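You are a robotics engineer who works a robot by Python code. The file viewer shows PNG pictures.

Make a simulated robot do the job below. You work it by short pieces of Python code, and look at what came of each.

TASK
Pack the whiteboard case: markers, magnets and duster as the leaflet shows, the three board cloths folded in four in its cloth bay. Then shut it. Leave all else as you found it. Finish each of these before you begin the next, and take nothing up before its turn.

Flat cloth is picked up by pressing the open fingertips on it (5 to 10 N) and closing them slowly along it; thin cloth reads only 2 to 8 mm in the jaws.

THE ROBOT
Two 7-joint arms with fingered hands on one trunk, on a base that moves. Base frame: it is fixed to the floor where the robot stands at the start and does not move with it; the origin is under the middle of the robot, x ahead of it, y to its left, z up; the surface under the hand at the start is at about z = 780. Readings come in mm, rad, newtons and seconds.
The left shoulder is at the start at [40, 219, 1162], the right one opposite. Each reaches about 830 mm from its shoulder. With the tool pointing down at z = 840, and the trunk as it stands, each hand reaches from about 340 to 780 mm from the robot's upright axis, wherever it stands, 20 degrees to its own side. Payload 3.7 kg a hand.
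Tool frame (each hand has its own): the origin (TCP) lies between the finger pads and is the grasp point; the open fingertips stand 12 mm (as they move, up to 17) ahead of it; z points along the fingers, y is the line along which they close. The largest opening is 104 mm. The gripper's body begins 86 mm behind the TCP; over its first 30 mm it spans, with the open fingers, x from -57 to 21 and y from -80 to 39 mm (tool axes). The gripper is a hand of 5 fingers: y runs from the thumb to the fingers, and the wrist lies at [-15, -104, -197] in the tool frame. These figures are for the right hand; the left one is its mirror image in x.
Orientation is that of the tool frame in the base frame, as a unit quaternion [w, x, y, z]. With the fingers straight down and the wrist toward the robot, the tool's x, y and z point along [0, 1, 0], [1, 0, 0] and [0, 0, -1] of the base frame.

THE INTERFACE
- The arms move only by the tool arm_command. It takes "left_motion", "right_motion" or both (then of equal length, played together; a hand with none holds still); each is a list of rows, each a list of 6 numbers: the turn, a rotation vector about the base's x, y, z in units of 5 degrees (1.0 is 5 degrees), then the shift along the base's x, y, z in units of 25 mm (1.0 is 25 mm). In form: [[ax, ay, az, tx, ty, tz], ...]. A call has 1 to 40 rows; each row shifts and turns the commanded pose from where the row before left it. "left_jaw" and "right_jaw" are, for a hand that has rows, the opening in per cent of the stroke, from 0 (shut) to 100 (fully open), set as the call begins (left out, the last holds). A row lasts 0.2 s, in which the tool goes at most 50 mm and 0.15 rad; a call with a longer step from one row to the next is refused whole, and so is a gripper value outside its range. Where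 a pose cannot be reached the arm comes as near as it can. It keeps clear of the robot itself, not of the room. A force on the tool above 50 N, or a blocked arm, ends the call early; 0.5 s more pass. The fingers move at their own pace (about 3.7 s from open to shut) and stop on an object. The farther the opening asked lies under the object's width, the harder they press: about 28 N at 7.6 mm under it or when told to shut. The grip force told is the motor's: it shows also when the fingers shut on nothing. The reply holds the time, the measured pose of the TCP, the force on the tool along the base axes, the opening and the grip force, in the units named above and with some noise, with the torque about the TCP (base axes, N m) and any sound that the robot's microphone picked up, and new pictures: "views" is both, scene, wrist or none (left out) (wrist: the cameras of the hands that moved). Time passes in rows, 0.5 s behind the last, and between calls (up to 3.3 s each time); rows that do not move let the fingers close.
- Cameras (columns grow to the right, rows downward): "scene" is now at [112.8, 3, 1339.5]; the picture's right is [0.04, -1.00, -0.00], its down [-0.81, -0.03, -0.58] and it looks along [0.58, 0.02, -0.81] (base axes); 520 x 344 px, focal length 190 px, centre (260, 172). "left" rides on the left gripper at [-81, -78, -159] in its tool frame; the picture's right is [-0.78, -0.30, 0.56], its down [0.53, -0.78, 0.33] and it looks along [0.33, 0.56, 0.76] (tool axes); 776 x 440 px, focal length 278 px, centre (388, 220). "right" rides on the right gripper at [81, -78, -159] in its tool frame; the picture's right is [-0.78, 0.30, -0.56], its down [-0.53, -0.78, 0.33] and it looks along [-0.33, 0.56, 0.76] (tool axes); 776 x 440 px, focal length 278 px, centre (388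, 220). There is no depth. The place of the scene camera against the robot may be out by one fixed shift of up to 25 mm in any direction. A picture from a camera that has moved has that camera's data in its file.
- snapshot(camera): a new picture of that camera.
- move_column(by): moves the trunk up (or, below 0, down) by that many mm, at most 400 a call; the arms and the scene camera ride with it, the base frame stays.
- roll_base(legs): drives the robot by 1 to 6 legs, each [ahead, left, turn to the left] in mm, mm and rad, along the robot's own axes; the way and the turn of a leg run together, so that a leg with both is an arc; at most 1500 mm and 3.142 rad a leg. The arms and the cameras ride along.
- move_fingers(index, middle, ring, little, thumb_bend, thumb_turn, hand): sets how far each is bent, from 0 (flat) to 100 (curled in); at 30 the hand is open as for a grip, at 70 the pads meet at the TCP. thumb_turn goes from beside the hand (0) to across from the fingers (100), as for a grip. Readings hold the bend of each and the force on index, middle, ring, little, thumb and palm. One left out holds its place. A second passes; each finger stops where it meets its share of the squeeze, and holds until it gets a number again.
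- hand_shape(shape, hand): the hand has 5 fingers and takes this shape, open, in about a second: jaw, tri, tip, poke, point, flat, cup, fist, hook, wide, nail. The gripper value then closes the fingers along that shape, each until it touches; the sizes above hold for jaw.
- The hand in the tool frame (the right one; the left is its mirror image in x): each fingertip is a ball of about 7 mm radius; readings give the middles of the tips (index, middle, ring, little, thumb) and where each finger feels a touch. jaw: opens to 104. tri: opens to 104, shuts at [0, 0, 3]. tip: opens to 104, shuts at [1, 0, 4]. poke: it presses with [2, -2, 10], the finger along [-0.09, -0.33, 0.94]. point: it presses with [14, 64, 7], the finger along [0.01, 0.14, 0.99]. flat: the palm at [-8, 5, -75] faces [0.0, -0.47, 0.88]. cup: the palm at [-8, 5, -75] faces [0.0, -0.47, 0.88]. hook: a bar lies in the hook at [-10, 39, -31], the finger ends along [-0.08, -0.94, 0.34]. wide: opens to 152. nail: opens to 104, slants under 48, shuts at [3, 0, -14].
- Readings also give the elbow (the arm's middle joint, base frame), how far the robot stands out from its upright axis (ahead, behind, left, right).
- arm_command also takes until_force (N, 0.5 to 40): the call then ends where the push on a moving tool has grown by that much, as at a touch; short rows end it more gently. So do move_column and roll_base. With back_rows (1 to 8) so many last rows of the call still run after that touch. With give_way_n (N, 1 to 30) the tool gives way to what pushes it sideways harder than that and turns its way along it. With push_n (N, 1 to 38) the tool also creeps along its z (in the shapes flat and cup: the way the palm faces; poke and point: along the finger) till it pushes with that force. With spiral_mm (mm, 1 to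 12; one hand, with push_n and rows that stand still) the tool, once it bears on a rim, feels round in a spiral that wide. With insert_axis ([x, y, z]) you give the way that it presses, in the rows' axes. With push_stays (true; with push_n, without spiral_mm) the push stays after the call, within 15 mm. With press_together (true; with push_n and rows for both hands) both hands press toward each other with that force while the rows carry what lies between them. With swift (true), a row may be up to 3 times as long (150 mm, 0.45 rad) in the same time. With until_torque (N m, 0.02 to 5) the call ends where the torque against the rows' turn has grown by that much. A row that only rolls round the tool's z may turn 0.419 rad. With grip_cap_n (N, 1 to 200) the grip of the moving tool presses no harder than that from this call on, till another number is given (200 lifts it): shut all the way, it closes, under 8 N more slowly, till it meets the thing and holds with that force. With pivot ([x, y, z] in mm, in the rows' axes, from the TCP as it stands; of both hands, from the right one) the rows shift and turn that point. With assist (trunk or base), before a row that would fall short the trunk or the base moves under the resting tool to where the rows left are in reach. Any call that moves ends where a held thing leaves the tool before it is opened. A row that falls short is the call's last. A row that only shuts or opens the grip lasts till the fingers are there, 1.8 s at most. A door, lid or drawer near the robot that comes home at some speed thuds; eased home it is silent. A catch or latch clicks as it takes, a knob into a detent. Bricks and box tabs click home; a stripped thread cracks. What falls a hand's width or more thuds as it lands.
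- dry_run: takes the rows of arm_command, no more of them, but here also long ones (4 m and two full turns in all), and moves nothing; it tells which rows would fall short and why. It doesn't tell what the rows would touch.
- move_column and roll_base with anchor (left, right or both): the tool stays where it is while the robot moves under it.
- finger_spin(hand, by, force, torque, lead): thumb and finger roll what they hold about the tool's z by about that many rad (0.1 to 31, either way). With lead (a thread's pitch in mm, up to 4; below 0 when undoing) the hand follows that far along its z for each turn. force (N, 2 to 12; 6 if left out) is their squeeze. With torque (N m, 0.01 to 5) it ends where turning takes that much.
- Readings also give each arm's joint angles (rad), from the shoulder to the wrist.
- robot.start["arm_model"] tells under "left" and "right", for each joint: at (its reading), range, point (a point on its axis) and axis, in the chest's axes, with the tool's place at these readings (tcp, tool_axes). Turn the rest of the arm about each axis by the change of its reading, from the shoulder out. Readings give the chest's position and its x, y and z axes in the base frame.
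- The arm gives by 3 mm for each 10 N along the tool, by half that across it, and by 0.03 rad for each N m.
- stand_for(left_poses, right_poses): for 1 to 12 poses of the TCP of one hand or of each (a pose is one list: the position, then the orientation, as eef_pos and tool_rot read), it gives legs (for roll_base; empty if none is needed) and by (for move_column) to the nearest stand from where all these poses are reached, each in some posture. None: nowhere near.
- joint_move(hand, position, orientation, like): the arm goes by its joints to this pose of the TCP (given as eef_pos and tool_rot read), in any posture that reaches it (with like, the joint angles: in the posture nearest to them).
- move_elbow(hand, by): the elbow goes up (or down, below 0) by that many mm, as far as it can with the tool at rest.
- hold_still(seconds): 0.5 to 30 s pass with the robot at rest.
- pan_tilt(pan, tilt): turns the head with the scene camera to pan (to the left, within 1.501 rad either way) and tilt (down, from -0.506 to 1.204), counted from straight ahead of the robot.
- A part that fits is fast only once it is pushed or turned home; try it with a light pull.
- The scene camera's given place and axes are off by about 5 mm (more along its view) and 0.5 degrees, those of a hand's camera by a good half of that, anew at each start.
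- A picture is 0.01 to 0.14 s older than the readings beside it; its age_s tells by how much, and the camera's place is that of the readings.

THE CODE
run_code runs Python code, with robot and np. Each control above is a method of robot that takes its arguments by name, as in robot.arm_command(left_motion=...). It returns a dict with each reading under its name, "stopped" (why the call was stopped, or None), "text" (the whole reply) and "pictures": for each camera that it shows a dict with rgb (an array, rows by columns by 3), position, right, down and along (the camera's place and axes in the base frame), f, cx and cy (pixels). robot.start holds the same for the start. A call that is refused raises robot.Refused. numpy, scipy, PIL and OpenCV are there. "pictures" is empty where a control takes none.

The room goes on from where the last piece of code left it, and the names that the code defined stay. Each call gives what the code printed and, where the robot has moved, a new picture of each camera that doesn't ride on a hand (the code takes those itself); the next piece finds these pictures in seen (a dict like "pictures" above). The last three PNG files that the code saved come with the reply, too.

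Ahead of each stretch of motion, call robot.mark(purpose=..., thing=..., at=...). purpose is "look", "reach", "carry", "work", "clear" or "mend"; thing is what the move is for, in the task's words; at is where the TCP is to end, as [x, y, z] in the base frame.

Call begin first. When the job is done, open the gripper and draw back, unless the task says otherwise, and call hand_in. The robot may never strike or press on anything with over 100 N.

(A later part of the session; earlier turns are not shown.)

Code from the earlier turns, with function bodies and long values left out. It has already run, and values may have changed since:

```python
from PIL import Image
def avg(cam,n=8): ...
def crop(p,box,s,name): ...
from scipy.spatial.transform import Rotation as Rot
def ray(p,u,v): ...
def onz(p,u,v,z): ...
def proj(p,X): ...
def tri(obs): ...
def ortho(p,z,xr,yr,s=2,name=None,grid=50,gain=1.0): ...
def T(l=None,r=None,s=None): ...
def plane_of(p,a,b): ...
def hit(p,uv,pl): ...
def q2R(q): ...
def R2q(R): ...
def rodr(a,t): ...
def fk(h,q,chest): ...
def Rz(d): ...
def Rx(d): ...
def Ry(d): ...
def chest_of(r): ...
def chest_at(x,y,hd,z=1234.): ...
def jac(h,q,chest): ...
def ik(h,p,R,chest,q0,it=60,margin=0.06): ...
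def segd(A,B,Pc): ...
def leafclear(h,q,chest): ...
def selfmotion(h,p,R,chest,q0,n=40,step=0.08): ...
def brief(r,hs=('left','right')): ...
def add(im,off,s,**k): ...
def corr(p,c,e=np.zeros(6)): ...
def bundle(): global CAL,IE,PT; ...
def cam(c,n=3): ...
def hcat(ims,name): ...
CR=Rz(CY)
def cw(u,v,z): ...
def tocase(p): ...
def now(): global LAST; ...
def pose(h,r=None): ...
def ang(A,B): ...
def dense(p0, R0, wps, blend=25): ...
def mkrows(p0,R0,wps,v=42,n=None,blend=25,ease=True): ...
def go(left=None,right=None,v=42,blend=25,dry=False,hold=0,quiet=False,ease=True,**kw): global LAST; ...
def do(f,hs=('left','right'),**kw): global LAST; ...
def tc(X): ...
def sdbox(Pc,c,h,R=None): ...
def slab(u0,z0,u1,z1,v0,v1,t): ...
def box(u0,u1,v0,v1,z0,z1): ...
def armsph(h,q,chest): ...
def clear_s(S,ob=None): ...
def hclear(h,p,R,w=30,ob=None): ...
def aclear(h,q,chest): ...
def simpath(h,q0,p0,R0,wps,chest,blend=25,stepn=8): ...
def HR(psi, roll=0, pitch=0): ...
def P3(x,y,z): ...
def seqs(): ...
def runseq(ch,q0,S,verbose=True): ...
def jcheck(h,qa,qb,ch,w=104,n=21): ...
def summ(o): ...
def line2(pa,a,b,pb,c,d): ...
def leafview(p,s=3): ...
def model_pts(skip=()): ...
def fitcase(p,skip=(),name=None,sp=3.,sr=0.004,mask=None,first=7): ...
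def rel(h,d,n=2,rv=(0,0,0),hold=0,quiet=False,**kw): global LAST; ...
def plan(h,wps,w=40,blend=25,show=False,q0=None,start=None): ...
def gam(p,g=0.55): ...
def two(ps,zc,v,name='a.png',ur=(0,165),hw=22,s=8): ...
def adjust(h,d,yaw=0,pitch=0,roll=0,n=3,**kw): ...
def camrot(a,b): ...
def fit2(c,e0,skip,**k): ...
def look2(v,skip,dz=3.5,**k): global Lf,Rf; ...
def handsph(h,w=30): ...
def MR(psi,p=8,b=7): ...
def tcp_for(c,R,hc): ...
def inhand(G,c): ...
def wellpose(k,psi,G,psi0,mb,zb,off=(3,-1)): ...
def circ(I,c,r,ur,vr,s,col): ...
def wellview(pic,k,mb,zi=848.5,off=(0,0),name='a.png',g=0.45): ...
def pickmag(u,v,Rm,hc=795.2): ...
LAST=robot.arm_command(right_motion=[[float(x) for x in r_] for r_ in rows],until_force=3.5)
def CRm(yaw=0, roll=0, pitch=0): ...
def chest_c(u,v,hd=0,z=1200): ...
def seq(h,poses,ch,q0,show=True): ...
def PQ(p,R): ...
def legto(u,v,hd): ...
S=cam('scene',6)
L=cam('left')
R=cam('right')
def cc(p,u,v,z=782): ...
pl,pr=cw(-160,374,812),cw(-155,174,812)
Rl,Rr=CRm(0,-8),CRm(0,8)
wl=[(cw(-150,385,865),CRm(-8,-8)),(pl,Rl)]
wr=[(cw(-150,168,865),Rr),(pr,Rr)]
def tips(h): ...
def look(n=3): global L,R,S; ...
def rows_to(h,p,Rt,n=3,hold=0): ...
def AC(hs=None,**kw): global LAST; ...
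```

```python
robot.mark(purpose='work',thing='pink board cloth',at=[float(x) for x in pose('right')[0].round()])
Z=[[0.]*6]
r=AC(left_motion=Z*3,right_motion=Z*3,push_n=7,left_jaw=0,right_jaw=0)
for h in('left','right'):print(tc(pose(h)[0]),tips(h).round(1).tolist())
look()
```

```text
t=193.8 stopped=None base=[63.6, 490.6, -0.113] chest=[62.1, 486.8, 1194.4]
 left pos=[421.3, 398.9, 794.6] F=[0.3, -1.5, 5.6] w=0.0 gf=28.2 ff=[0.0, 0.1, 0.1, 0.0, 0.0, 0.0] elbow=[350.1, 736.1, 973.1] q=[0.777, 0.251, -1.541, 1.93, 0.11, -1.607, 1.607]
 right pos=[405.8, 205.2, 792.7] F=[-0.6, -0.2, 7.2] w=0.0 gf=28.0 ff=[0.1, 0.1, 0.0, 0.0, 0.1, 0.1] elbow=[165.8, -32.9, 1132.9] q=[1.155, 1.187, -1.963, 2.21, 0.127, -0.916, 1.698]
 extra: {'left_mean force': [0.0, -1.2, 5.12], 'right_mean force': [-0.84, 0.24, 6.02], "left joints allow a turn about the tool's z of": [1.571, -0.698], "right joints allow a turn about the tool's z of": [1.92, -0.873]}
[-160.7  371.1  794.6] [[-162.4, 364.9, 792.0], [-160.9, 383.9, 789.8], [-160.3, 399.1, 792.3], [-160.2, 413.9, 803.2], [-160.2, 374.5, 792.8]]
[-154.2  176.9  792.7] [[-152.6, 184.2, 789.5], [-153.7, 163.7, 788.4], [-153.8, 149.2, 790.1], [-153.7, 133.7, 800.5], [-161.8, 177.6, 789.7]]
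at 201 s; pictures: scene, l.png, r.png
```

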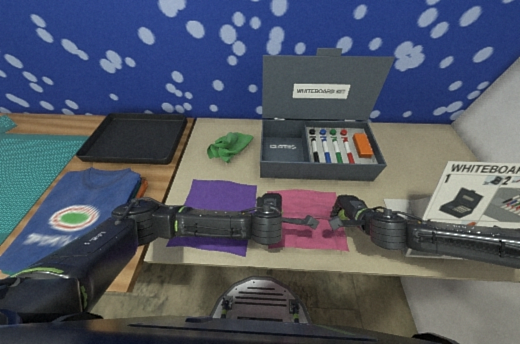

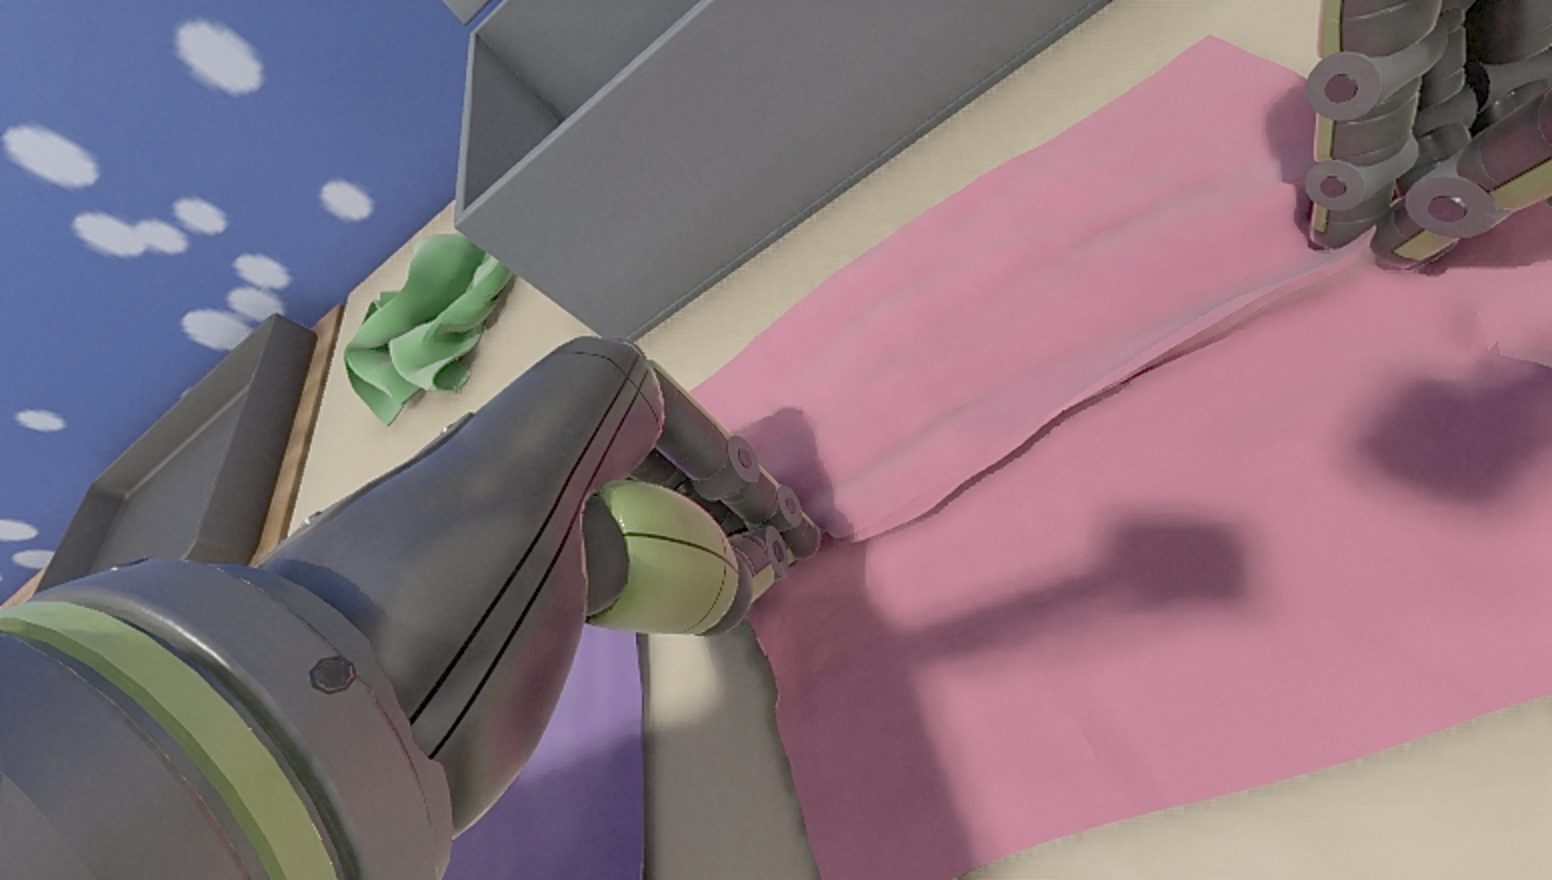

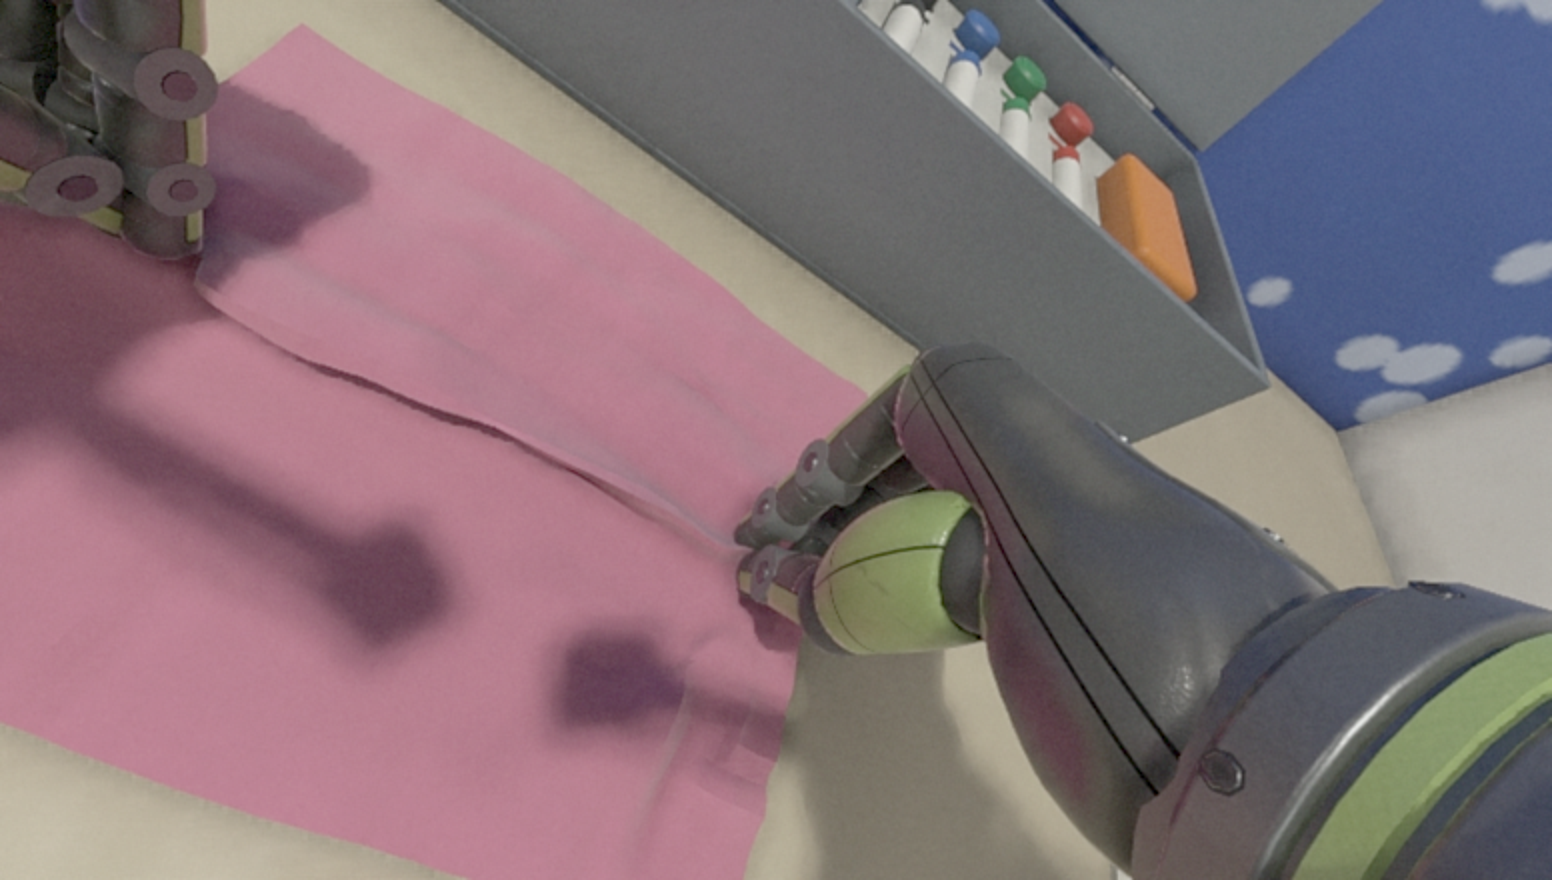

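```python
(pl,Rl),(pr,Rr)=pose('left'),pose('right')
robot.mark(purpose='work',thing='pink board cloth',at=[float(x) for x in (pr+CR@[20,0,70]).round()])
r=go(left=[(pl+CR@[0,0,20],Rl),(pl+CR@[20,0,70],Rl)],right=[(pr+CR@[0,0,20],Rr),(pr+CR@[20,0,72],Rr)],v=14,blend=10)
for h in('left','right'):print(tc(pose(h)[0]),LAST[h+'_fingertips'])
look()
```

```text
t=203.5 stopped=None base=[63.7, 490.7, -0.113] chest=[63.6, 486.2, 1194.6]
 left pos=[441.8, 397.2, 861.7] F=[0.1, 0.4, -0.5] w=0.0 gf=3.3 ff=[0.0, 0.0, 0.1, 0.0, 0.0, 0.1] elbow=[372.9, 727.9, 998.2] q=[0.88, 0.234, -1.424, 2.011, 0.251, -1.731, 1.534]
 right pos=[425.7, 201.7, 861.2] F=[-0.5, -0.6, 0.1] w=0.0 gf=28.0 ff=[0.1, 0.0, 0.1, 0.0, 0.0, 0.0] elbow=[154.9, -40.1, 1160.9] q=[1.325, 1.258, -1.883, 2.306, 0.417, -0.97, 1.506]
 extra: {"left joints allow a turn about the tool's z of": [4.363, -0.349], "right joints allow a turn about the tool's z of": [1.745, -0.524]}
[-140.2  371.7  861.7] [[-7.6, 3.1, 3.7], [12.2, 3.3, 5.3], [27.9, 4.2, -0.4], [42.5, 5.3, -11.9], [2.0, -2.7, 1.1]]
[-134.   175.7  861.2] [[6.4, 2.8, 4.2], [-13.5, 0.4, 3.2], [-27.8, 0.3, 0.2], [-42.3, 0.7, -11.5], [-0.2, -7.2, 3.3]]
at 203 s; pictures: scene, l.png, r.png
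```

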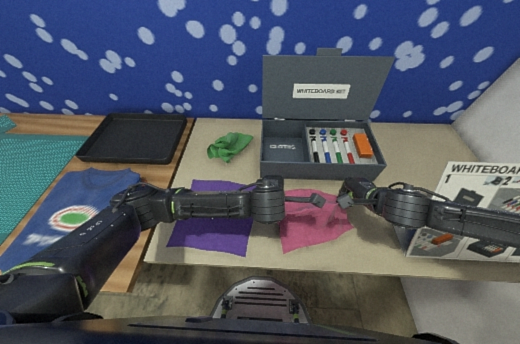

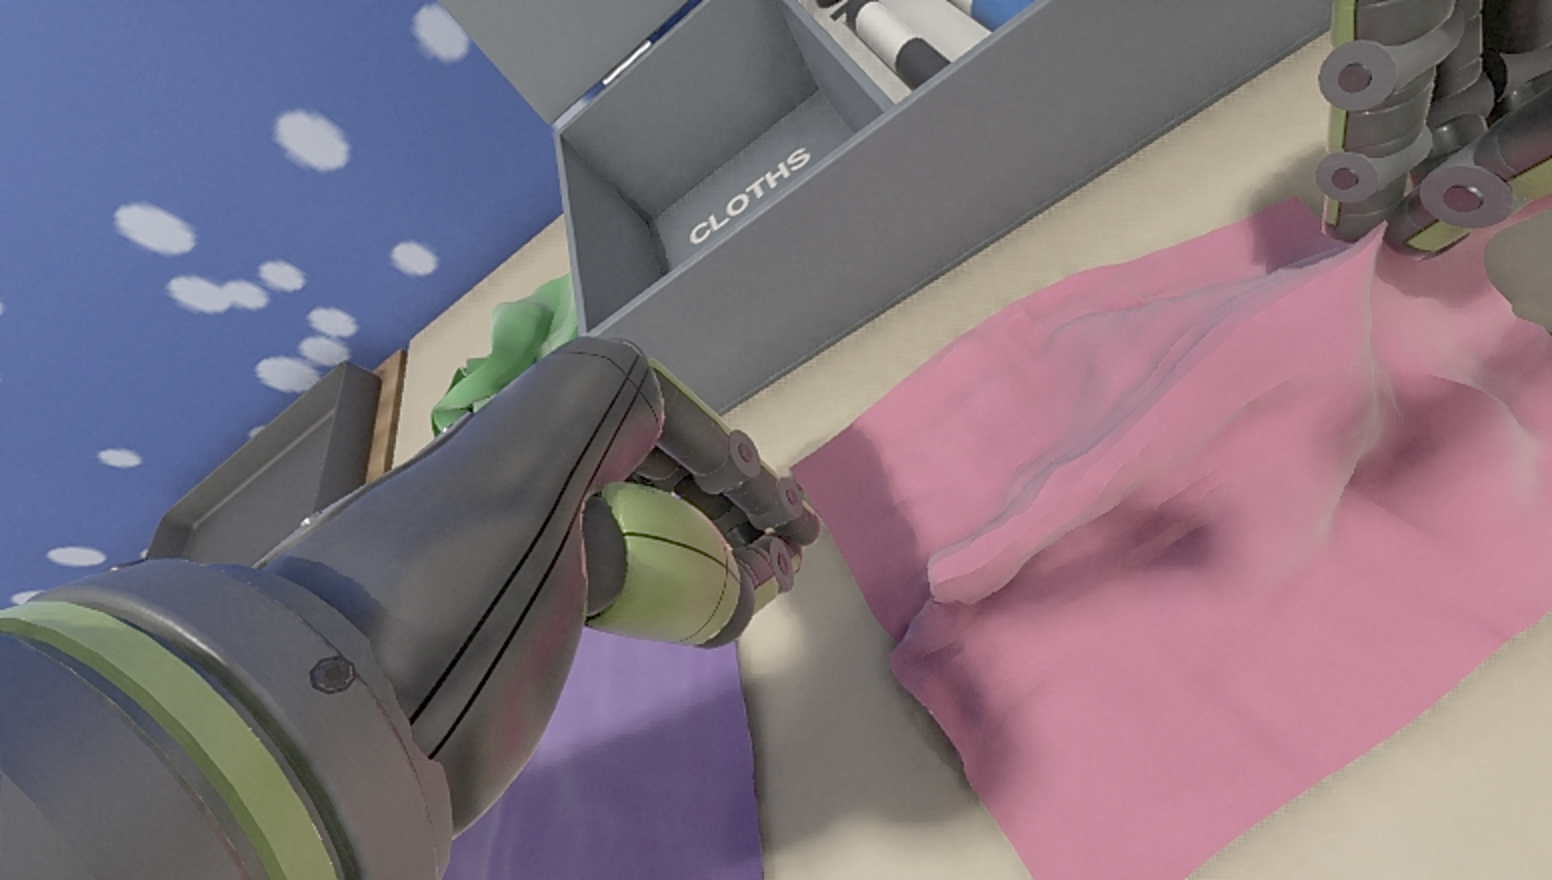

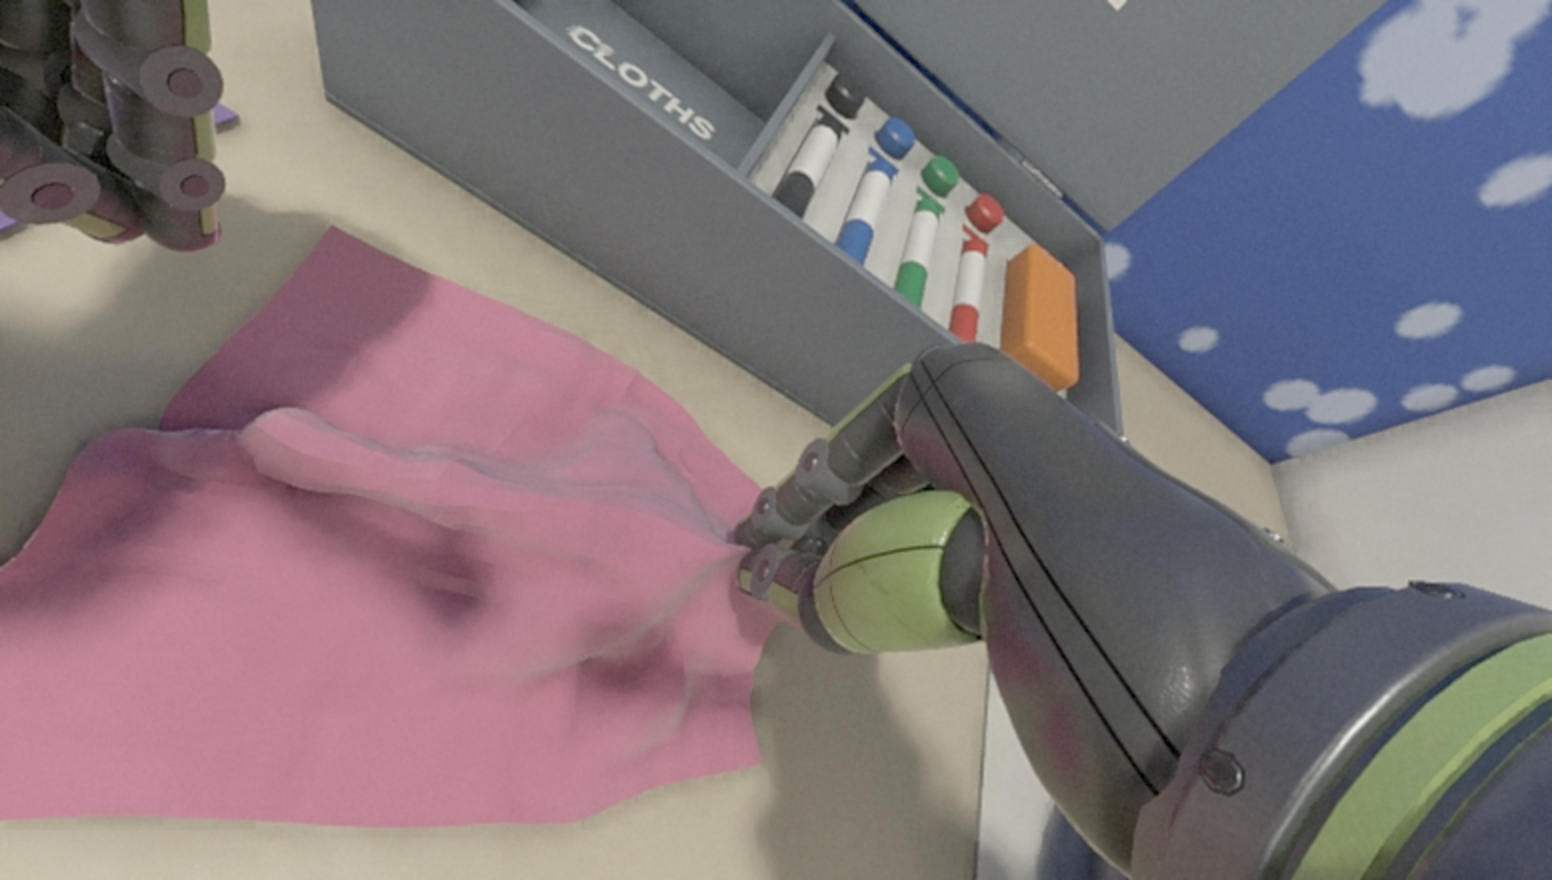

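```python
def og(ps,z=782,ur=(-330,20),vr=(100,460),s=1.5,name='a.png',grid=25):
    hcat([ortho(tocase(gam(p)),z,ur,vr,s,grid=grid) for p in ps],name)
og([L,R,S],783,s=1.45)
def T2(a,b,pa=None,pb=None,s=2):
    X,e=tri([(pa or L,a[0]/s,a[1]/s),(pb or R,b[0]/s,b[1]/s)]);return tc(X).round(1),e
print(T2((790,467),(332,226)),T2((930,575),(250,425)),T2((893,665),(100,436)),T2((945,600),(255,465)))
crop(gam(L),(390,210,590,440),4.5,'b.png');crop(gam(R),(0,100,260,330),4.5,'c.png')
```

```text
(array([-61.2, 386.1, 779.2]), [0.2, 0.2]) (array([-157.3,  337.7,  808.1]), [1.7, 1.7]) (array([-176.6,  369.8,  791.9]), [0.1, 0.1]) (array([-159.4,  342. ,  772.6]), [1.9, 1.9])
at 203 s; pictures: a.png, b.png, c.png
```

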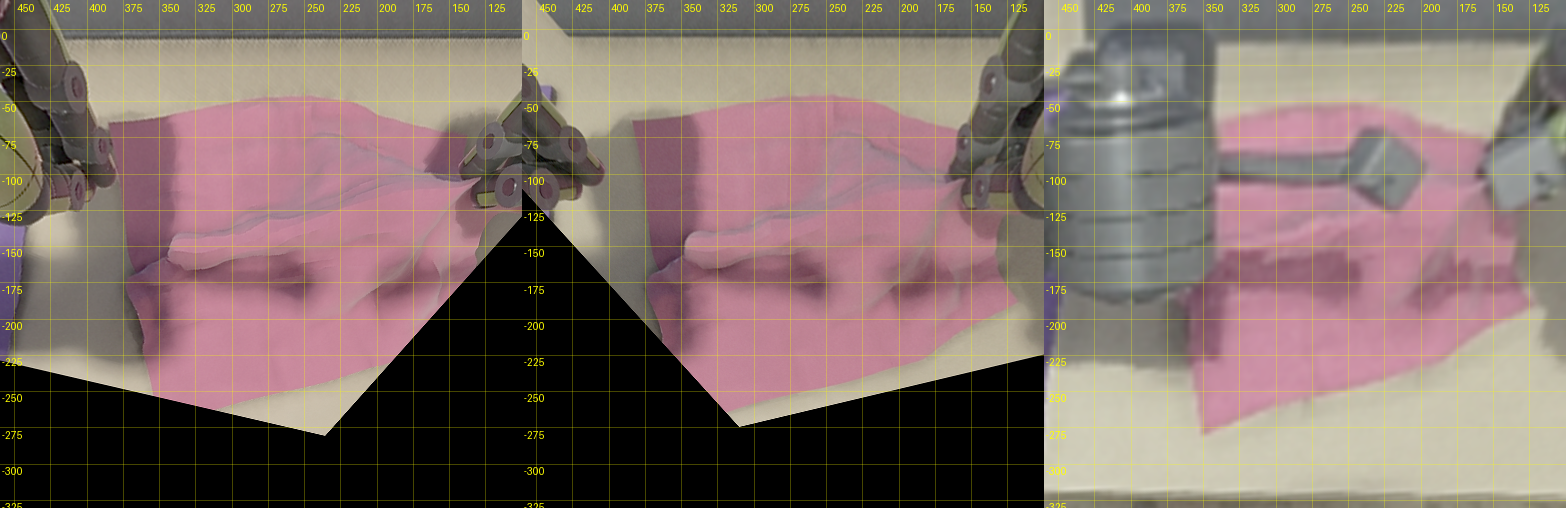

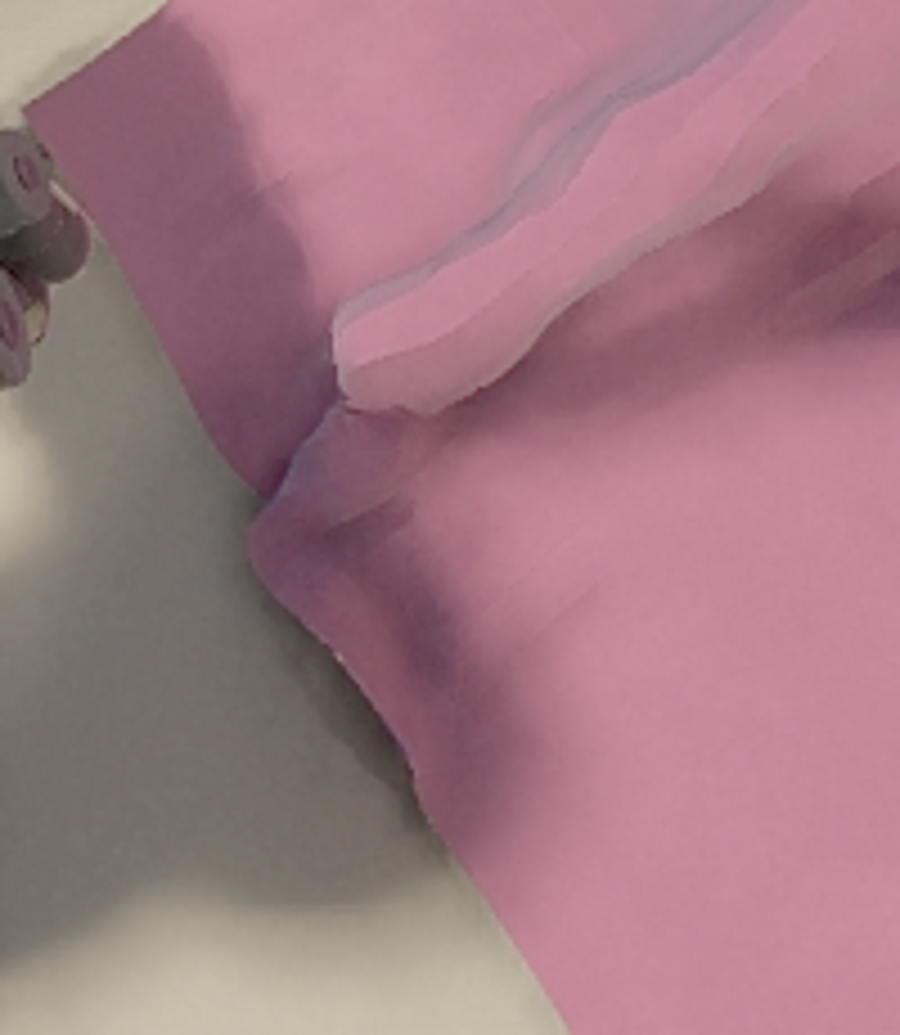

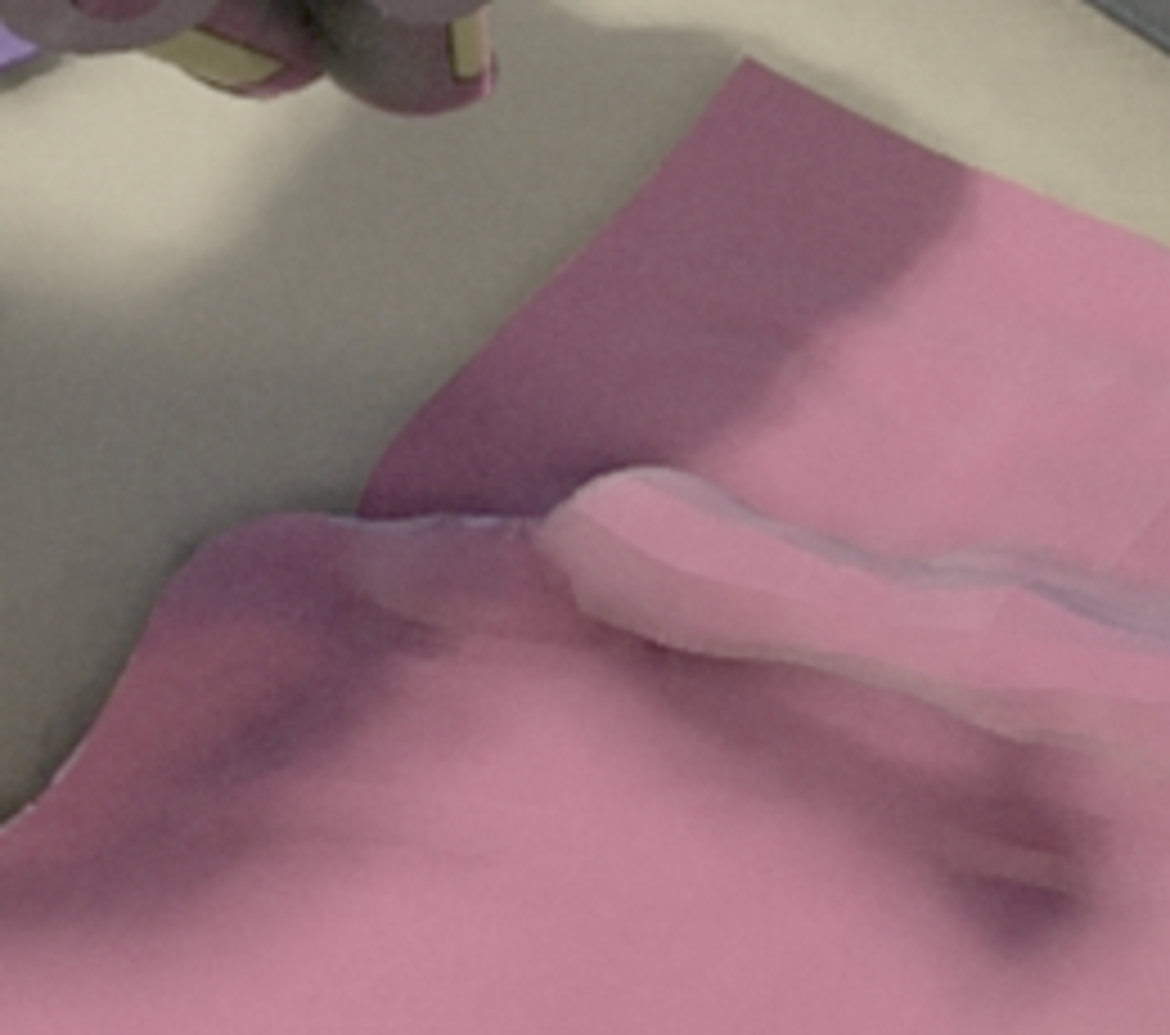

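```python
pl=cw(-166,350,812);Rl=CRm(2,-12,0)
robot.mark(purpose='mend',thing='pink board cloth',at=[float(x) for x in cw(-166,350,793).round()])
do('hand_shape',('left',),shape='tip',hand='left');print(LAST['left_fingertips'])
r=go(left=[(pl,Rl)],v=10,left_jaw=28,grip_cap_n=10,hold=6)
print(LAST['left_fingertips'],tips('left').round(1).tolist())
look()
```

```text
t=204.4 stopped=None base=[63.7, 490.7, -0.113] chest=[63.5, 486.3, 1194.6]
 left pos=[441.7, 397.5, 861.2] F=[0.0, 0.3, -0.4] w=95.9 gf=0.1 ff=[0.0, 0.1, 0.1, 0.0, 0.0, 0.0] elbow=[373.0, 729.1, 998.0] q=[0.88, 0.234, -1.424, 2.011, 0.25, -1.731, 1.536]
[[-4.5, 54.9, 4.1], [10.9, -2.8, -44.9], [23.6, -9.1, -51.3], [35.7, -9.3, -59.3], [2.4, -56.6, 2.2]]
t=207.5 stopped=None base=[63.7, 490.7, -0.113] chest=[63.4, 486.3, 1194.3]
 left pos=[414.2, 379.2, 812.1] F=[0.1, 0.4, -0.2] w=28.3 gf=0.0 ff=[0.0, 0.0, 0.0, 0.0, 0.1, 0.0] elbow=[345.9, 733.9, 969.0] q=[0.756, 0.243, -1.491, 1.969, 0.12, -1.585, 1.66]
 extra: {'left_mean force': [0.02, 0.32, -0.14], 'right_mean force': [-0.32, -0.46, 0.08], "left joints allow a turn about the tool's z of": [3.84, -0.698]}
[[0.3, 20.6, 3.9], [8.7, -4.1, -48.6], [25.2, -6.9, -55.1], [36.0, -7.7, -61.6], [-0.5, -23.8, 3.3]] [[-144.9, 350.8, 808.3], [-170.4, 369.1, 857.9], [-173.7, 386.5, 860.8], [-174.8, 398.3, 865.0], [-189.3, 348.8, 808.9]]
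at 208 s; pictures: scene, l.png, r.png
```

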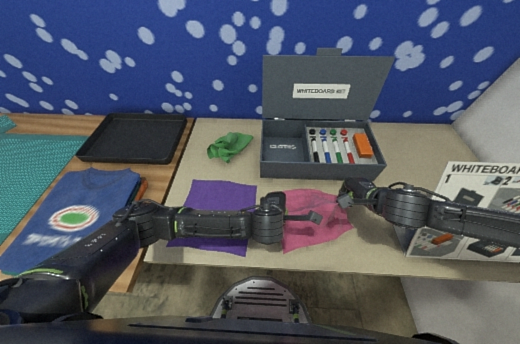

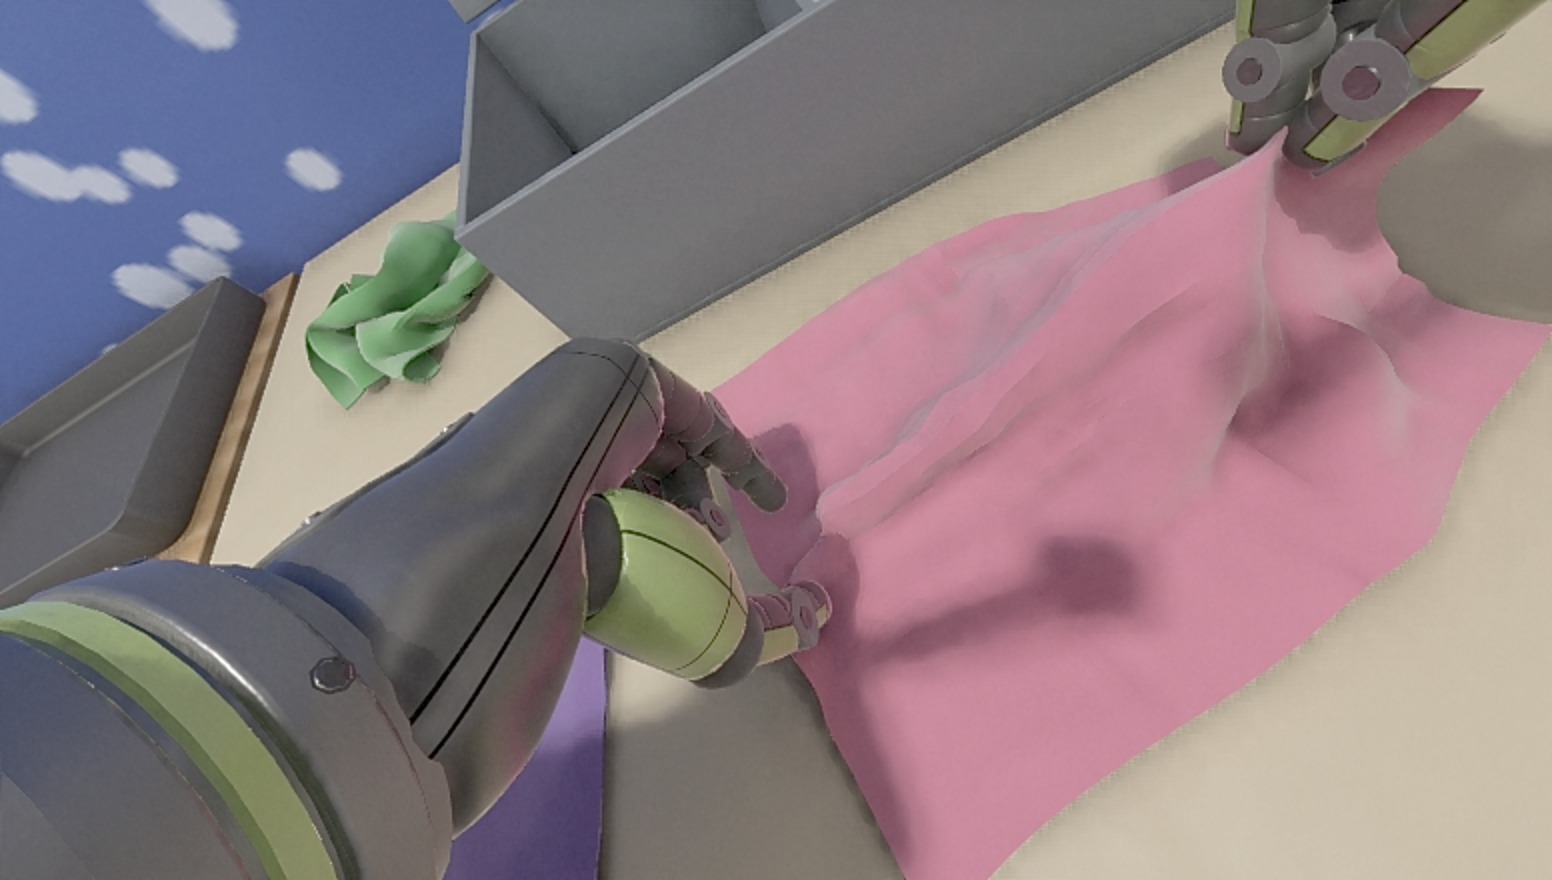

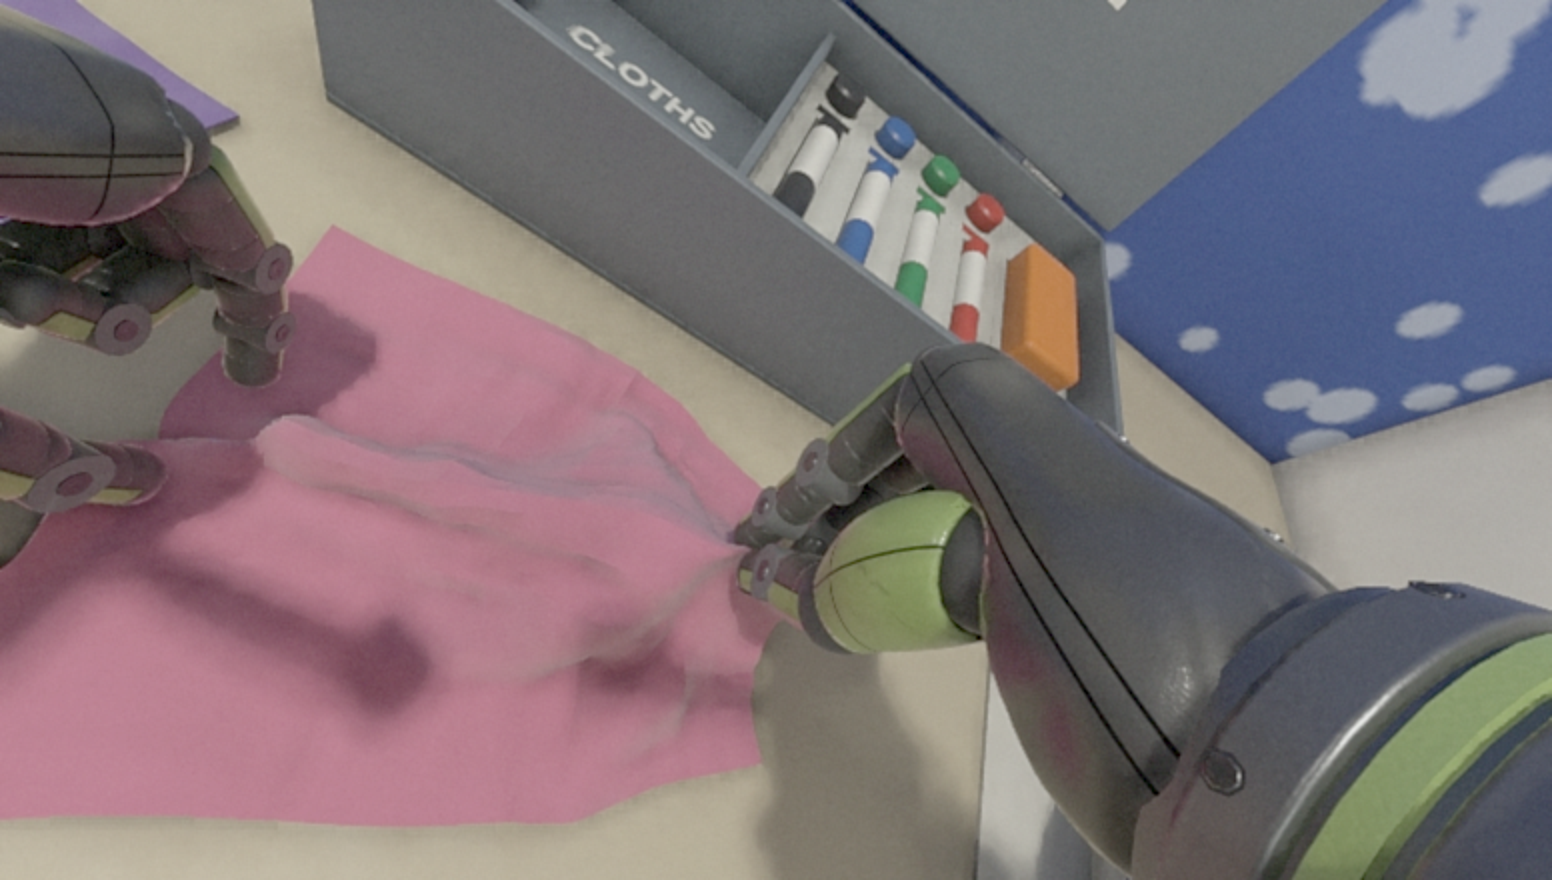

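```python
r=AC(left_motion=rows_to('left',cw(-166,351,800),CRm(2,-12,0.5),2,4),push_n=5)
print(tc(pose('left')[0]),tips('left').round(1).tolist())
r=AC(left_motion=Z*3,push_n=5,left_jaw=0,grip_cap_n=10)
print(tc(pose('left')[0]),LAST['left_fingertips'])
look()
crop(gam(L),(330,200,500,350),7,'l.png');crop(gam(R),(0,130,240,330),5.5,'r.png')
```

```text
t=208.9 stopped=None base=[63.6, 490.7, -0.113] chest=[62.9, 486.4, 1194.5]
 left pos=[412.9, 377.7, 794.6] F=[-0.3, 1.3, 5.1] w=29.0 gf=0.1 ff=[0.1, 0.0, 0.0, 0.1, 0.1, 0.0] elbow=[339.0, 734.8, 962.1] q=[0.724, 0.243, -1.503, 1.927, 0.086, -1.538, 1.676]
 extra: {'left_mean force': [-0.04, 0.84, 3.5], 'right_mean force': [-0.32, -0.43, 0.05], "left joints allow a turn about the tool's z of": [3.84, -1.396]}
[-166.7  349.1  794.6] [[-146.1, 349.3, 790.7], [-171.6, 367.9, 840.2], [-175.0, 385.2, 843.0], [-176.3, 397.2, 847.0], [-188.6, 346.9, 792.2]]
t=211.4 stopped=None base=[63.7, 490.7, -0.113] chest=[62.9, 486.1, 1194.5]
 left pos=[412.8, 376.7, 795.0] F=[-0.4, -0.4, 4.8] w=0.0 gf=10.2 ff=[0.1, 0.1, 0.0, 0.0, 0.0, 0.0] elbow=[339.0, 734.8, 962.1] q=[0.724, 0.243, -1.503, 1.929, 0.084, -1.538, 1.677]
 extra: {'left_mean force': [-0.3, -0.12, 4.79], 'right_mean force': [-0.37, -0.39, 0.05], "left joints allow a turn about the tool's z of": [3.84, -1.396]}
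[-166.7  348.1  795. ] [[-2.1, 5.0, 4.5], [8.2, -4.3, -57.3], [24.7, -7.2, -63.5], [36.3, -6.8, -68.7], [-0.3, -11.0, 3.8]]
at 211 s; pictures: scene, l.png, r.png
```

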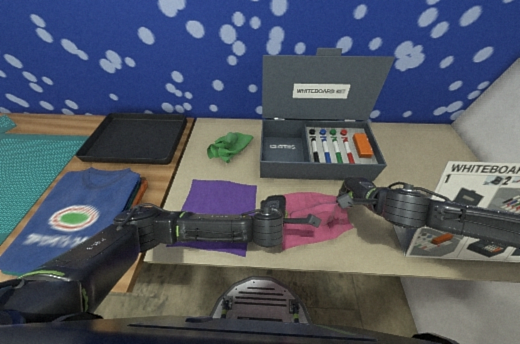

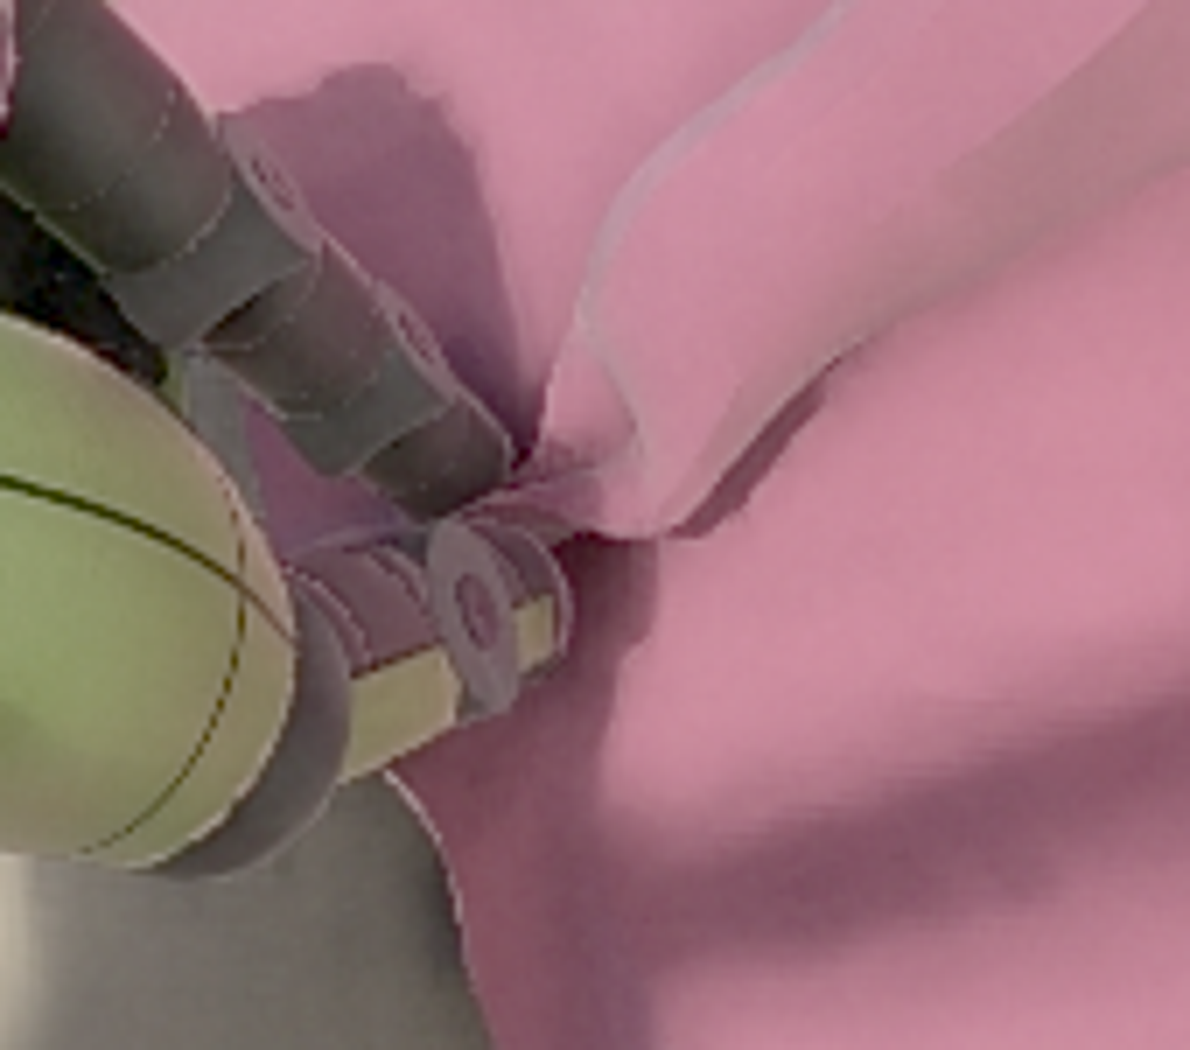

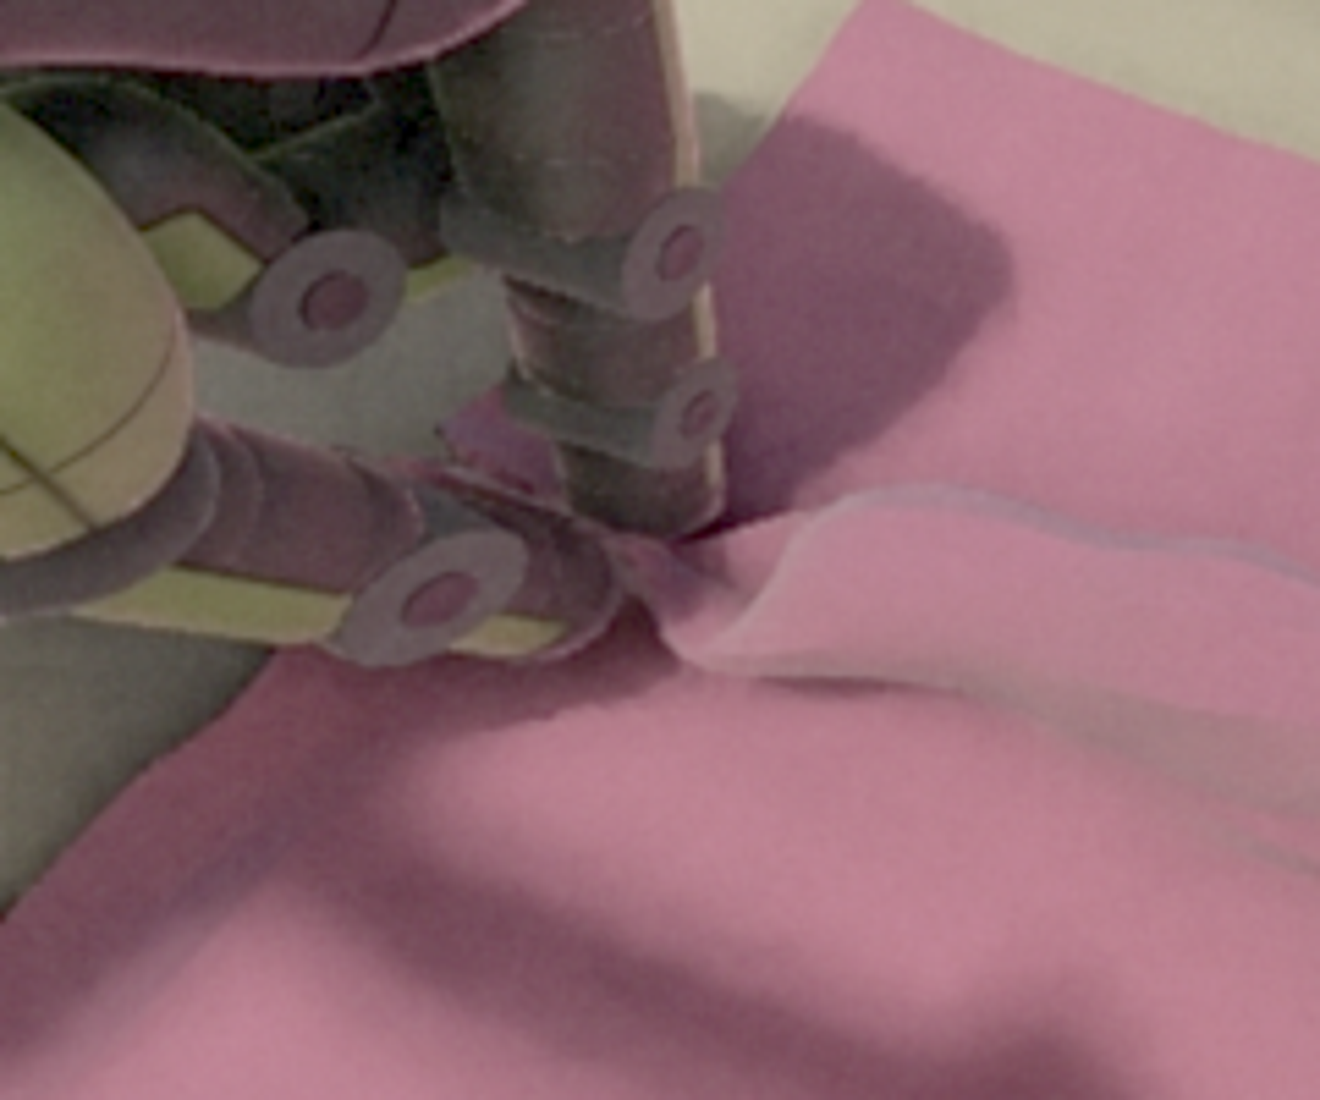

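```python
(pl,Rl),(pr,Rr)=pose('left'),pose('right')
robot.mark(purpose='work',thing='pink board cloth',at=[float(x) for x in cw(-80,178,935).round()])
wl=[(cw(-160,356,835),Rl),(cw(-125,371,905),CRm(0,-8)),(cw(-80,372,935),CRm(0,-8))]
wr=[(cw(-134,176,870),Rr),(cw(-115,177,912),Rr),(cw(-80,178,935),CRm(0,5))]
r=go(left=wl,right=wr,v=16,blend=20,hold=2)
for h in('left','right'):print(tc(pose(h)[0]),LAST[h+'_fingertips'])
look()
crop(gam(S),(220,130,420,280),6,'s.png')
```

```text
t=214.6 stopped=None base=[63.7, 490.7, -0.113] chest=[64.1, 486.1, 1195.6]
 left pos=[501.6, 391.3, 932.9] F=[0.0, 0.1, -0.3] w=0.0 gf=9.8 ff=[0.1, 0.0, 0.0, 0.0, 0.1, 0.0] elbow=[398.9, 723.9, 1035.0] q=[1.009, 0.227, -1.225, 1.929, 0.45, -1.714, 1.403]
 right pos=[480.1, 197.9, 935.4] F=[-0.1, -0.3, -0.2] w=0.0 gf=27.7 ff=[0.0, 0.1, 0.0, 0.1, 0.1, 0.1] elbow=[179.2, -34.9, 1190.3] q=[1.562, 1.194, -1.801, 2.206, 0.826, -1.035, 1.278]
 extra: {'left_mean force': [0.01, 0.08, -0.27], 'right_mean force': [-0.12, -0.42, -0.05], "left joints allow a turn about the tool's z of": [4.014, -1.571], "right joints allow a turn about the tool's z of": [1.92, -3.84]}
[-80.1 372.6 932.9] [[-2.1, 5.0, 4.5], [9.3, -2.3, -59.4], [25.0, -4.2, -66.2], [36.7, -5.1, -69.7], [-0.3, -11.0, 3.8]]
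[-79.6 178.  935.4] [[6.4, 2.8, 4.2], [-13.5, 0.4, 3.2], [-27.8, 0.3, 0.2], [-42.3, 0.7, -11.5], [1.4, -7.8, 2.8]]
at 215 s; pictures: scene, l.png, r.png, s.png
```

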